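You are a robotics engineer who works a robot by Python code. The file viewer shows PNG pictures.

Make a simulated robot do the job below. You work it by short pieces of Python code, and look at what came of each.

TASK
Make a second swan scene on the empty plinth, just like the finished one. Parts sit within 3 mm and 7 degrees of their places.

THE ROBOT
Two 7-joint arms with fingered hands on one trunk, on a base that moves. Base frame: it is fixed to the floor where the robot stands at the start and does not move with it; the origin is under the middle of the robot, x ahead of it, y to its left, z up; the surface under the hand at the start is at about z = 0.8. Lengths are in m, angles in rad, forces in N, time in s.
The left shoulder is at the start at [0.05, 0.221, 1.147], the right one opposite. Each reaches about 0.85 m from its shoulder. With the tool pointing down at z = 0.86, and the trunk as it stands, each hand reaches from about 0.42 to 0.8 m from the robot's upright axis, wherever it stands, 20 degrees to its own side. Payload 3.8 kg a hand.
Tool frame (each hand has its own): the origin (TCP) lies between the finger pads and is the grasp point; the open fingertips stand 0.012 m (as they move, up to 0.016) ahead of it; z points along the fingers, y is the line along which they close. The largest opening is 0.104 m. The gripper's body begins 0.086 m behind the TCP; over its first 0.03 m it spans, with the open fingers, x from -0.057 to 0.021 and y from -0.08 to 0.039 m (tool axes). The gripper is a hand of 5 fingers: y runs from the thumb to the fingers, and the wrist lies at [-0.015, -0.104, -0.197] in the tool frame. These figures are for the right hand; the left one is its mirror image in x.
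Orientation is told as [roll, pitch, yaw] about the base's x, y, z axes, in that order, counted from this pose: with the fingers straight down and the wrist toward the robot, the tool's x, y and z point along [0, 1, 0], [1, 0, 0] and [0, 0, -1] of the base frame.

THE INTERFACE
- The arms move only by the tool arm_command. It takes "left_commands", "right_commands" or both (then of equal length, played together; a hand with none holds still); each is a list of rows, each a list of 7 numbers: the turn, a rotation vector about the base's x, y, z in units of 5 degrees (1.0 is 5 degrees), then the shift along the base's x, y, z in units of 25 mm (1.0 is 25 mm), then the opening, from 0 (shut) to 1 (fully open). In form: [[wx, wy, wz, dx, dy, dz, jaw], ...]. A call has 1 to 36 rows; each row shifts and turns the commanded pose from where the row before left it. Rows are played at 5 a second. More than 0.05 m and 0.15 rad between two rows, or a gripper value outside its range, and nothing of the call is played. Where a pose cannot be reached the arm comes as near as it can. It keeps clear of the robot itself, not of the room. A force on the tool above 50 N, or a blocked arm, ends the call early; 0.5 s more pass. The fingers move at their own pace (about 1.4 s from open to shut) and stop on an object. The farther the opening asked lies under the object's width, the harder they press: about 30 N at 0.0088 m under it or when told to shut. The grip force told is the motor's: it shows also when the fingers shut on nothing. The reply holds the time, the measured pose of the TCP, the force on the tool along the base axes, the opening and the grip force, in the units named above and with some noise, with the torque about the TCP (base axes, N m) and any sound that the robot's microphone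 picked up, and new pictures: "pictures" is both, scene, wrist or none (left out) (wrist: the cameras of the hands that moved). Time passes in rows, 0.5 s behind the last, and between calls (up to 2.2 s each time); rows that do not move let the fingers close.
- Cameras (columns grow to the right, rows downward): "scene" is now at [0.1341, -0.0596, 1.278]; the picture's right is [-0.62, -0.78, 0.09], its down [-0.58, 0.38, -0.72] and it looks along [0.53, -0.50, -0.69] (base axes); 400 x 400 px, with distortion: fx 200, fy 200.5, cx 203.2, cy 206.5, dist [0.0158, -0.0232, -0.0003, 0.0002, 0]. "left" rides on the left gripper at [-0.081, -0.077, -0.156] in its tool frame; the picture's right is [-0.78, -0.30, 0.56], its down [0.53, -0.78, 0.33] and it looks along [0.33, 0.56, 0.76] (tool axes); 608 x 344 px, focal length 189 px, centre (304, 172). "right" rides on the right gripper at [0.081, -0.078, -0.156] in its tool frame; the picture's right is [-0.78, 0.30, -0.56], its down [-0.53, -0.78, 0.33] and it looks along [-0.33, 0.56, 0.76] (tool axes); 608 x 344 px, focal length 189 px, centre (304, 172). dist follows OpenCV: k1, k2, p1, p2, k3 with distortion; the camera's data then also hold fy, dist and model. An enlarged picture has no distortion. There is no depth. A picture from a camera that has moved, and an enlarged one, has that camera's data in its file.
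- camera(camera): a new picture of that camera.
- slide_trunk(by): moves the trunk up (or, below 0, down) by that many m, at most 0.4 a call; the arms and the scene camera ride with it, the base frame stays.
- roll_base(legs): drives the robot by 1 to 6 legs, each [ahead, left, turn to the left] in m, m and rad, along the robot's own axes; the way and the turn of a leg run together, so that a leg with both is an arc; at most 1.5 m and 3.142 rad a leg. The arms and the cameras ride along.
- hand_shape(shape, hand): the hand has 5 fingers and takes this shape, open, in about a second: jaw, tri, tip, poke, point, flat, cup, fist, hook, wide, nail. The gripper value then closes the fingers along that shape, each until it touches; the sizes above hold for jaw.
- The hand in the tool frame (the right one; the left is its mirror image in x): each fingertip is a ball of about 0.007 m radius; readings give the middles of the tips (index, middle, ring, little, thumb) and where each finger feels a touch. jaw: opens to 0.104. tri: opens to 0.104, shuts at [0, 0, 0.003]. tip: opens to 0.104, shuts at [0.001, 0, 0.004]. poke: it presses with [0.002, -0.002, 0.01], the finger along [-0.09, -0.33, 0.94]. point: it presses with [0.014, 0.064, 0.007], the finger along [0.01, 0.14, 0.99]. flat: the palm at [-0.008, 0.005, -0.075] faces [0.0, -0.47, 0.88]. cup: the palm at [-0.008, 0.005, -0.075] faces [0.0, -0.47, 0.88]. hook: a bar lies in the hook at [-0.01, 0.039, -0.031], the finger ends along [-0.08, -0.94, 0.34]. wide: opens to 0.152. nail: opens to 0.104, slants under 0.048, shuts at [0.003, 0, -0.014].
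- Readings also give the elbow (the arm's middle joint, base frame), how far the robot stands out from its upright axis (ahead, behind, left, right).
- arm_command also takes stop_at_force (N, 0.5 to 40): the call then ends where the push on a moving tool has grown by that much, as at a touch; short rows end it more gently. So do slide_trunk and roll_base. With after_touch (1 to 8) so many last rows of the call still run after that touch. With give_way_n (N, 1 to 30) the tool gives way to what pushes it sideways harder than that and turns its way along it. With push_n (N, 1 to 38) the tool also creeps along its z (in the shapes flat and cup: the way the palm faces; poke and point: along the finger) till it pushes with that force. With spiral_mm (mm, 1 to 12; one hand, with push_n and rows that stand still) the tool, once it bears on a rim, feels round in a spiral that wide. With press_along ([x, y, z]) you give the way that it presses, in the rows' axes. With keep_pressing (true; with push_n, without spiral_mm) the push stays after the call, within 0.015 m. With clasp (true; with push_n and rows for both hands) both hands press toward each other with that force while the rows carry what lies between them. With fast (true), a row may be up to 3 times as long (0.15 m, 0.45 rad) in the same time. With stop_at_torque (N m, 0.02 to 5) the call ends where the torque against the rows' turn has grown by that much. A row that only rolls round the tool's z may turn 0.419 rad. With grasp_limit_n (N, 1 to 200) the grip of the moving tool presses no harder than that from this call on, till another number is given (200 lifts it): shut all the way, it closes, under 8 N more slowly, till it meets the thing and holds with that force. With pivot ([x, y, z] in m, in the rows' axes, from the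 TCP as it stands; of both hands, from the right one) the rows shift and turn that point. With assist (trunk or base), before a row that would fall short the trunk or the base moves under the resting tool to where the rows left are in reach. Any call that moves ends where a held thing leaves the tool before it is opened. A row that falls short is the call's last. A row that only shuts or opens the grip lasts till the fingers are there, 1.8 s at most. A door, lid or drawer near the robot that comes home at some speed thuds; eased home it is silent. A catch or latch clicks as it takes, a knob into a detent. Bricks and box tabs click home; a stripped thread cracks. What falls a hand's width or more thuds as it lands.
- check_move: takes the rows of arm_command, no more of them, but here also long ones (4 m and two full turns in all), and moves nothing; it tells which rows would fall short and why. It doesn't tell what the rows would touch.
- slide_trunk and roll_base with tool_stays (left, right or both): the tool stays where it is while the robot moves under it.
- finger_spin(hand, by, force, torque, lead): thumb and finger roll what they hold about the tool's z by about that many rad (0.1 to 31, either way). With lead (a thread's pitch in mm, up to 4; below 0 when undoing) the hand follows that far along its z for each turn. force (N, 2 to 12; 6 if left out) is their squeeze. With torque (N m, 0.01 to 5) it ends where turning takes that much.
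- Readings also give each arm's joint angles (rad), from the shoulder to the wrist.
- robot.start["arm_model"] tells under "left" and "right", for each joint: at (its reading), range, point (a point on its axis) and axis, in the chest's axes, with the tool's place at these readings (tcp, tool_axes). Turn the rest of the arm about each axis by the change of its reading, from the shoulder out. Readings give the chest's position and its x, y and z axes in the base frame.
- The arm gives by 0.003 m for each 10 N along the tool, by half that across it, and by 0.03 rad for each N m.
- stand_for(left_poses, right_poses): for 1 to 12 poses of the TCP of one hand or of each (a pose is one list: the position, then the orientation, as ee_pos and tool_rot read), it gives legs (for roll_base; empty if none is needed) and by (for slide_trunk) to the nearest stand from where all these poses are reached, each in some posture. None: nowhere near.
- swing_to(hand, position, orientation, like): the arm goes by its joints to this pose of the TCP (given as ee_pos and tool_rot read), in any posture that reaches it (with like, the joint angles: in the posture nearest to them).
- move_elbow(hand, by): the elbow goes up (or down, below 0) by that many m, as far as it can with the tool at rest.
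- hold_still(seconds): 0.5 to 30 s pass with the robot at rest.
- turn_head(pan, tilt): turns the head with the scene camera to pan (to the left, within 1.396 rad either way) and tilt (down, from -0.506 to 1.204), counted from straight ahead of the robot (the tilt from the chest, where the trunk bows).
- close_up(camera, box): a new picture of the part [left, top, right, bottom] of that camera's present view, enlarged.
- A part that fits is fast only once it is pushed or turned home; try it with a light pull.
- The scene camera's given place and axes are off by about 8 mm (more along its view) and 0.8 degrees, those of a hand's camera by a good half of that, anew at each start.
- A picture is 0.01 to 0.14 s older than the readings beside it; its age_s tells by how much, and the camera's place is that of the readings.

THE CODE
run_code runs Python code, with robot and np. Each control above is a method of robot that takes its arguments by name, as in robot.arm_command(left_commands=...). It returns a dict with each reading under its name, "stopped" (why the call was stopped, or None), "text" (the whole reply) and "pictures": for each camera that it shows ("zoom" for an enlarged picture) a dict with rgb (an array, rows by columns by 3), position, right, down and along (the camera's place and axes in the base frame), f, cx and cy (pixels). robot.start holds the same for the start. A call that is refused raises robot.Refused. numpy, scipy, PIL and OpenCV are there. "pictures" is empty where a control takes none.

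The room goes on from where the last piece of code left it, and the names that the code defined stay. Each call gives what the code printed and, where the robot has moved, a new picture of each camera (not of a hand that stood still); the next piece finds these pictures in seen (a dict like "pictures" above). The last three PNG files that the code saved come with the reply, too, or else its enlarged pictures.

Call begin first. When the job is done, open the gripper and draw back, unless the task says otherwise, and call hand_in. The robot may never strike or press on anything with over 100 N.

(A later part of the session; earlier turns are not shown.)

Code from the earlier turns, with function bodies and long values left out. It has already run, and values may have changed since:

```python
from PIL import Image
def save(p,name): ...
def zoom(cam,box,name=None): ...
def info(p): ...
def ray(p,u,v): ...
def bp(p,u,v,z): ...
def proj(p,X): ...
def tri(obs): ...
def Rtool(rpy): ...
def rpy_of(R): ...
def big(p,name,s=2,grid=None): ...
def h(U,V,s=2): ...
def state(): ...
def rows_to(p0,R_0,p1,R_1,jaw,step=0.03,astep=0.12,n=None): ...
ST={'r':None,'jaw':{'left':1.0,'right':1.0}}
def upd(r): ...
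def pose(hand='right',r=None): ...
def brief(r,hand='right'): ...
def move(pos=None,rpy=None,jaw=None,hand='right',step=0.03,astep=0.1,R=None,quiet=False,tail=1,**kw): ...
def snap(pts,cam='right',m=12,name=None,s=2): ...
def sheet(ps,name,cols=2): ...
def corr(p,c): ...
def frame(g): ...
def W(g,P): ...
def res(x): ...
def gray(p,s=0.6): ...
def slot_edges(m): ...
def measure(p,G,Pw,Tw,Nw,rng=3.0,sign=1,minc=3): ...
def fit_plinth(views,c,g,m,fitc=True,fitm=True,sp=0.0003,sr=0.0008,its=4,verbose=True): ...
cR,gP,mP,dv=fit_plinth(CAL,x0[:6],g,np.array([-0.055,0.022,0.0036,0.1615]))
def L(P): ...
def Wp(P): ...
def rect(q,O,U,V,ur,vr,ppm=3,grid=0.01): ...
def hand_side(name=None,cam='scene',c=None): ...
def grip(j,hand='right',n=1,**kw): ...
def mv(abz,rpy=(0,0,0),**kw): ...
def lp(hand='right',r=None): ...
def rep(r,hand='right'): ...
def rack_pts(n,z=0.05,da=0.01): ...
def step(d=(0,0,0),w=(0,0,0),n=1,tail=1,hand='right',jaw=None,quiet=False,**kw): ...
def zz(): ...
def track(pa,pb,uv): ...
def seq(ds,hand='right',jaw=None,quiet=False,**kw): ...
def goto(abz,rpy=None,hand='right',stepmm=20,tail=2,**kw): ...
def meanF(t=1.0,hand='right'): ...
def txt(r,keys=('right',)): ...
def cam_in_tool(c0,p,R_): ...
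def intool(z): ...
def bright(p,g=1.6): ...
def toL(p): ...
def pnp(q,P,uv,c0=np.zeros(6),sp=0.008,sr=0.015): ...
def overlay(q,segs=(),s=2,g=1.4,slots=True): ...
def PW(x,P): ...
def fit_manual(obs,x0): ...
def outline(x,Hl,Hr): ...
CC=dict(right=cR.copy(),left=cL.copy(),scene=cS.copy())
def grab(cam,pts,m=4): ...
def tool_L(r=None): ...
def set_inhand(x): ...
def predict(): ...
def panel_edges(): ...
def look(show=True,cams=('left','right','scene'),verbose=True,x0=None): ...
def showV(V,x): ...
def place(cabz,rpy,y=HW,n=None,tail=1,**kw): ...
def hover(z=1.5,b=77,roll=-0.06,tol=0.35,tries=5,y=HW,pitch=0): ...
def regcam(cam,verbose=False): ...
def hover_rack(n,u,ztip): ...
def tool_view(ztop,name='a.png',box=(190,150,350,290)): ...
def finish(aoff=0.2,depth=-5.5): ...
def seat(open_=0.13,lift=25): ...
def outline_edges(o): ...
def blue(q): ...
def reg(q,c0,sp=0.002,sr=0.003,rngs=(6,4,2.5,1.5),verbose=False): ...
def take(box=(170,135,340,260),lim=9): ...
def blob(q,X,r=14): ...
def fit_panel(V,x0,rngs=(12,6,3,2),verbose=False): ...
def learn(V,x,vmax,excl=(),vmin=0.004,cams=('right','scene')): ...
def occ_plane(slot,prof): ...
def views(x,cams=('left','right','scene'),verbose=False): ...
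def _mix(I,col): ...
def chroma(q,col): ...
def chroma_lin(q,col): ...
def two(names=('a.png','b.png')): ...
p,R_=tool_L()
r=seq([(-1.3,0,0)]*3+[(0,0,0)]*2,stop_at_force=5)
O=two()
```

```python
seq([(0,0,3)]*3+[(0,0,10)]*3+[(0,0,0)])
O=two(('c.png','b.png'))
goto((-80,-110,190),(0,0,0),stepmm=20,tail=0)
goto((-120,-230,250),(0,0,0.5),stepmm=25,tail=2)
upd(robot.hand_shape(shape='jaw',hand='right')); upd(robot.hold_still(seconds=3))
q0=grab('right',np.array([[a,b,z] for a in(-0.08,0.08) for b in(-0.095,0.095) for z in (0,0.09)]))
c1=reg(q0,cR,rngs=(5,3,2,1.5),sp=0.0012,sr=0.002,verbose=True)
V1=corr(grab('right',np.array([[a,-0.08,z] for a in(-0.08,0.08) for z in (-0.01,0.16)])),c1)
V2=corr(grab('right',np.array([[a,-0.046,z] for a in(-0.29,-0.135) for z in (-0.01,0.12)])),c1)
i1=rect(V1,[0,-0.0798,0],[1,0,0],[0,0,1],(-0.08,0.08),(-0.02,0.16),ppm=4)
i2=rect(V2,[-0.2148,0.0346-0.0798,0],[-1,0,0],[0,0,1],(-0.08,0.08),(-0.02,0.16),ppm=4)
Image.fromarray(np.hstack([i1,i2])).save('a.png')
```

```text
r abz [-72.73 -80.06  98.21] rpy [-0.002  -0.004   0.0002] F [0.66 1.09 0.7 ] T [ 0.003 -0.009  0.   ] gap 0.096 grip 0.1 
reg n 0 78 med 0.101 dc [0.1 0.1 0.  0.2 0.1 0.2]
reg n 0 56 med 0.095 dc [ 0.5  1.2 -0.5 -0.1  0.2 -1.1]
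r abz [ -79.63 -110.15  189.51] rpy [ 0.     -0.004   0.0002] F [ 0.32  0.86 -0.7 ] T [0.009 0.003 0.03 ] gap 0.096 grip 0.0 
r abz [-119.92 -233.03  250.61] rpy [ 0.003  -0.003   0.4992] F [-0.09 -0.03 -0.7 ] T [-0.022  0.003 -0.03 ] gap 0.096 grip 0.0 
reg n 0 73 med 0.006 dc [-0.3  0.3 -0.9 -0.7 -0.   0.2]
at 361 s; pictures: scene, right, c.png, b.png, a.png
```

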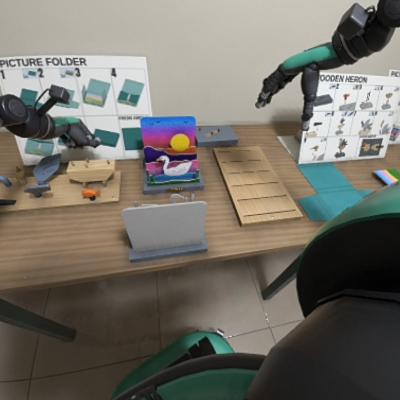

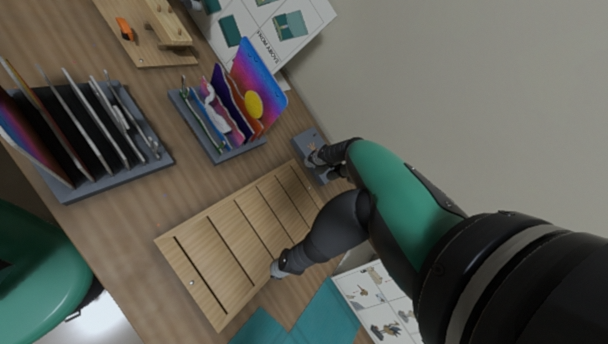

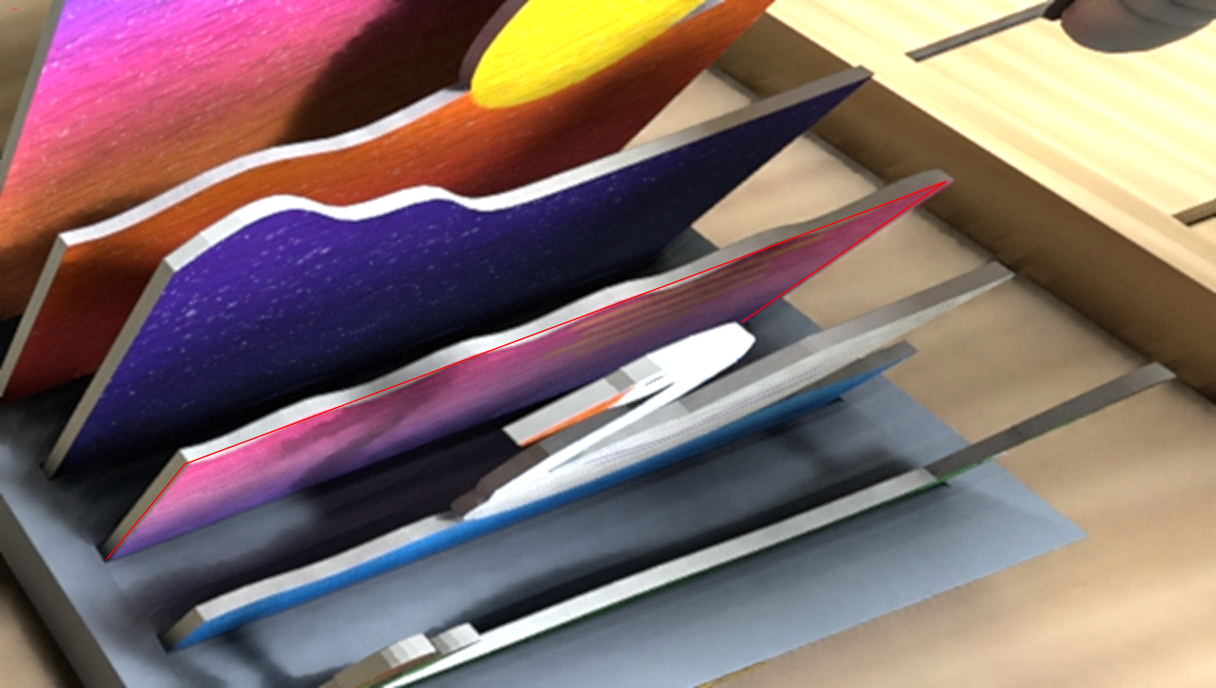

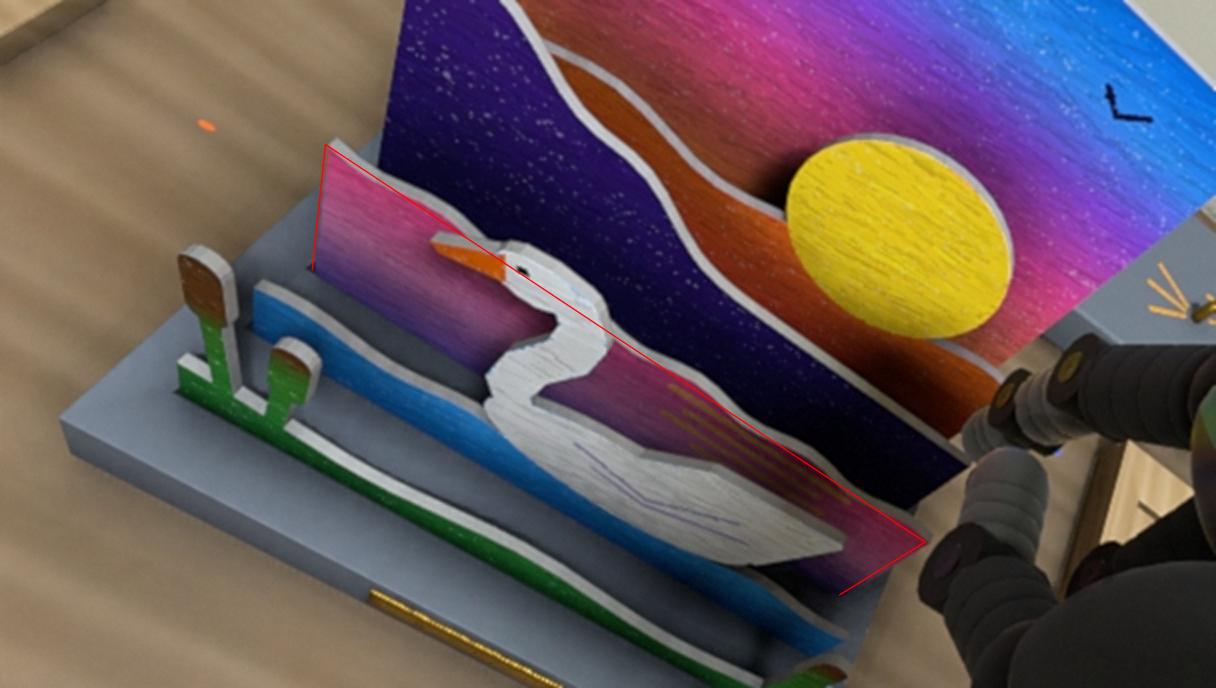

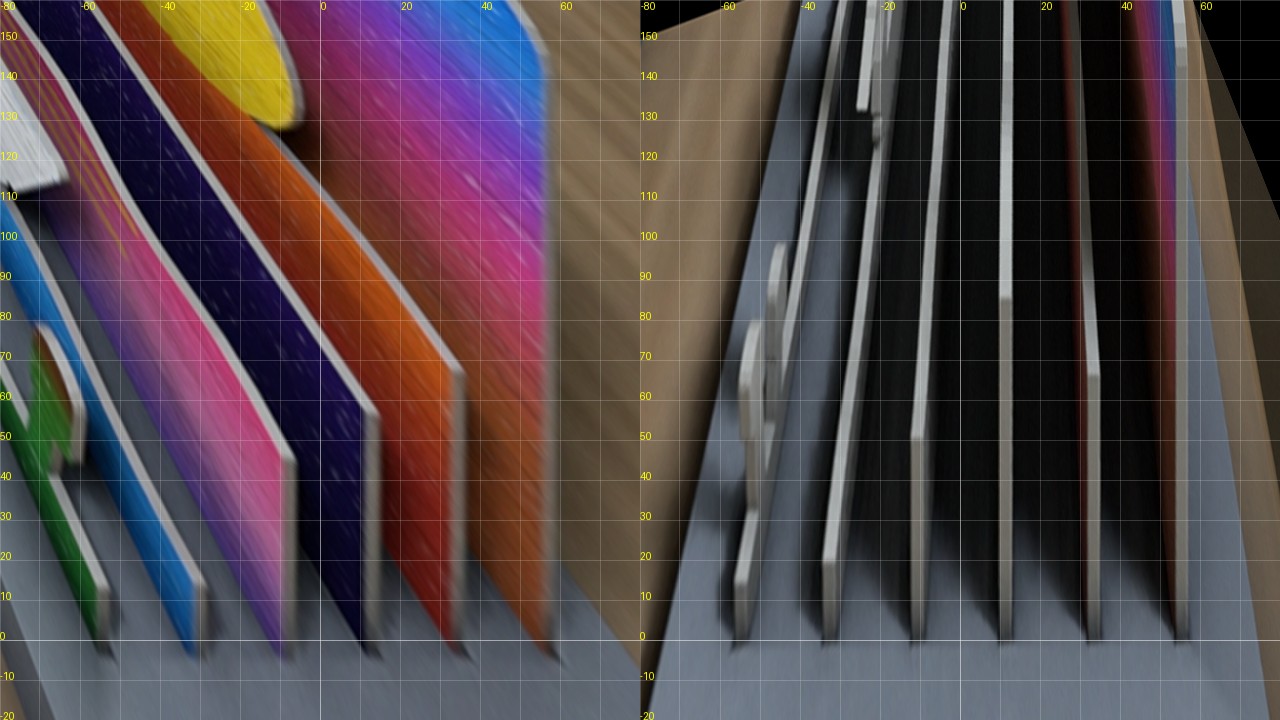

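```python
pts=np.array([[a,b,0] for a in(-0.075,0.075) for b in(-0.093,0.093)])
cl_=reg(grab('left',pts),CC['left'],rngs=(5,3,2,1.5),sp=0.0012,sr=0.002,verbose=True)
VL=corr(grab('left',np.array([[a,0.08,z] for a in(-0.07,0.065) for z in (-0.005,0.15)])),cl_)
i3=rect(VL,[0,0.0798,0],[1,0,0],[0,0,1],(-0.08,0.08),(-0.02,0.16),ppm=4)
Image.fromarray(np.hstack([i3,i2])).save('a.png')
seq([(0,5,20)]*4,hand='left')
goto((-200,340,270),(0,0,0.3),hand='left',stepmm=30)
upd(robot.hand_shape(shape='jaw',hand='left')); ST['jaw']['left']=1.0
r=upd(robot.hold_still(seconds=3)); print(r['left_finger_gap'],r['right_finger_gap'])
big(zoom('scene',[105,100,235,275]),'b.png')
```

```text
reg n 0 79 med 0.096 dc [ 0.   0.2  0.   0.5 -0.1 -0.1]
l abz [ 23.04 232.25 156.21] rpy [-0.447  -0.003   0.0002] F [ 0.67 -0.08  1.1 ] T [0.   0.   0.04] gap 0.0001 grip 0.1 
l abz [-200.42  339.82  270.11] rpy [-0.007   0.      0.3002] F [-0.1   0.28 -0.1 ] T [-0.018 -0.038  0.   ] gap 0.0001 grip 0.0 
0.1018 0.096
at 375 s; pictures: scene, left, a.png, b.png
```

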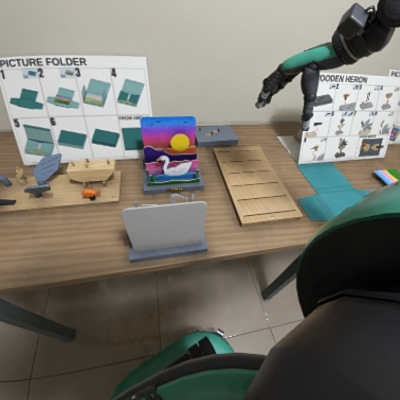

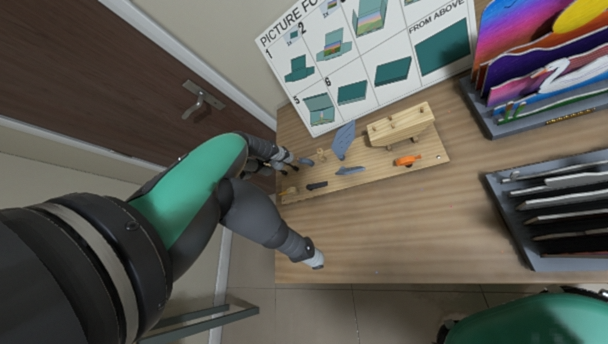

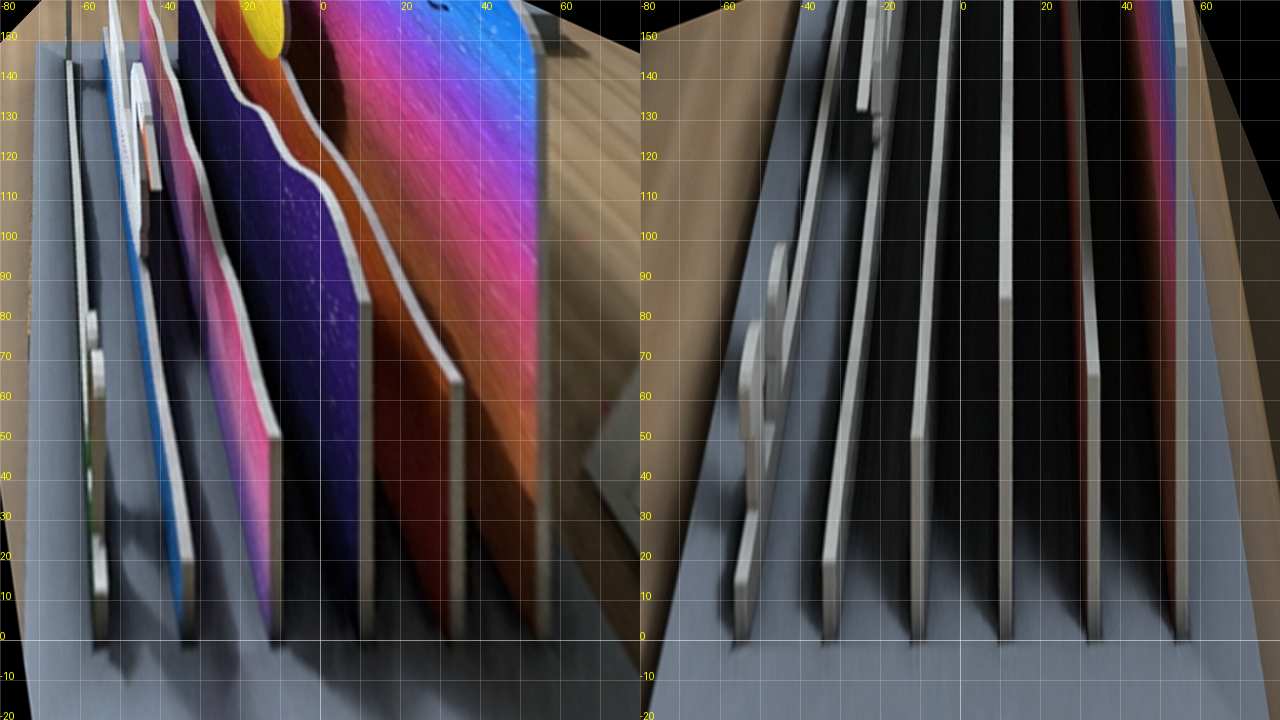

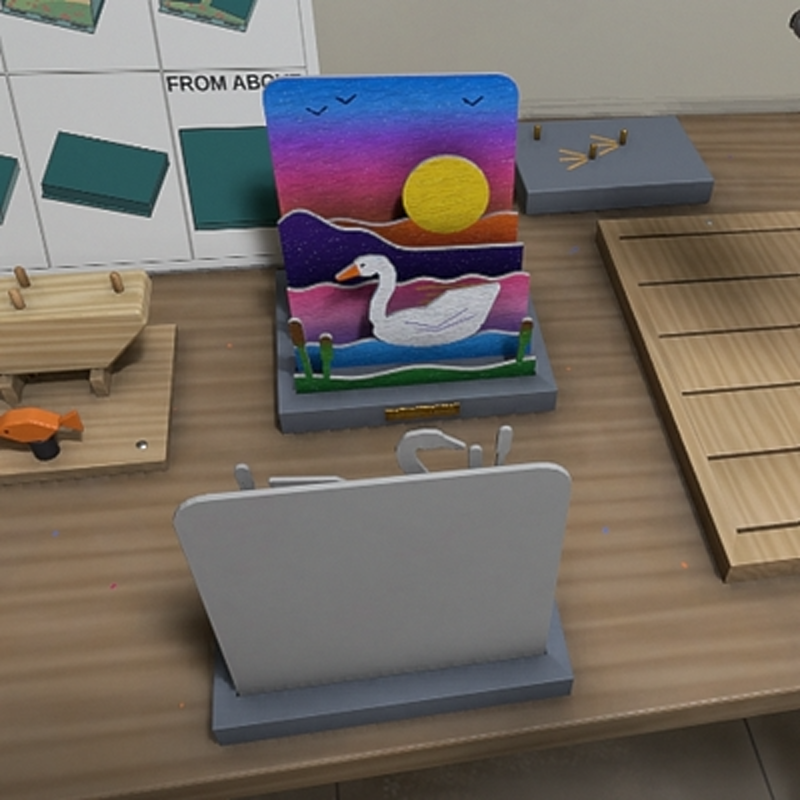

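Request:
hand_in()

```text
Handed in.
```

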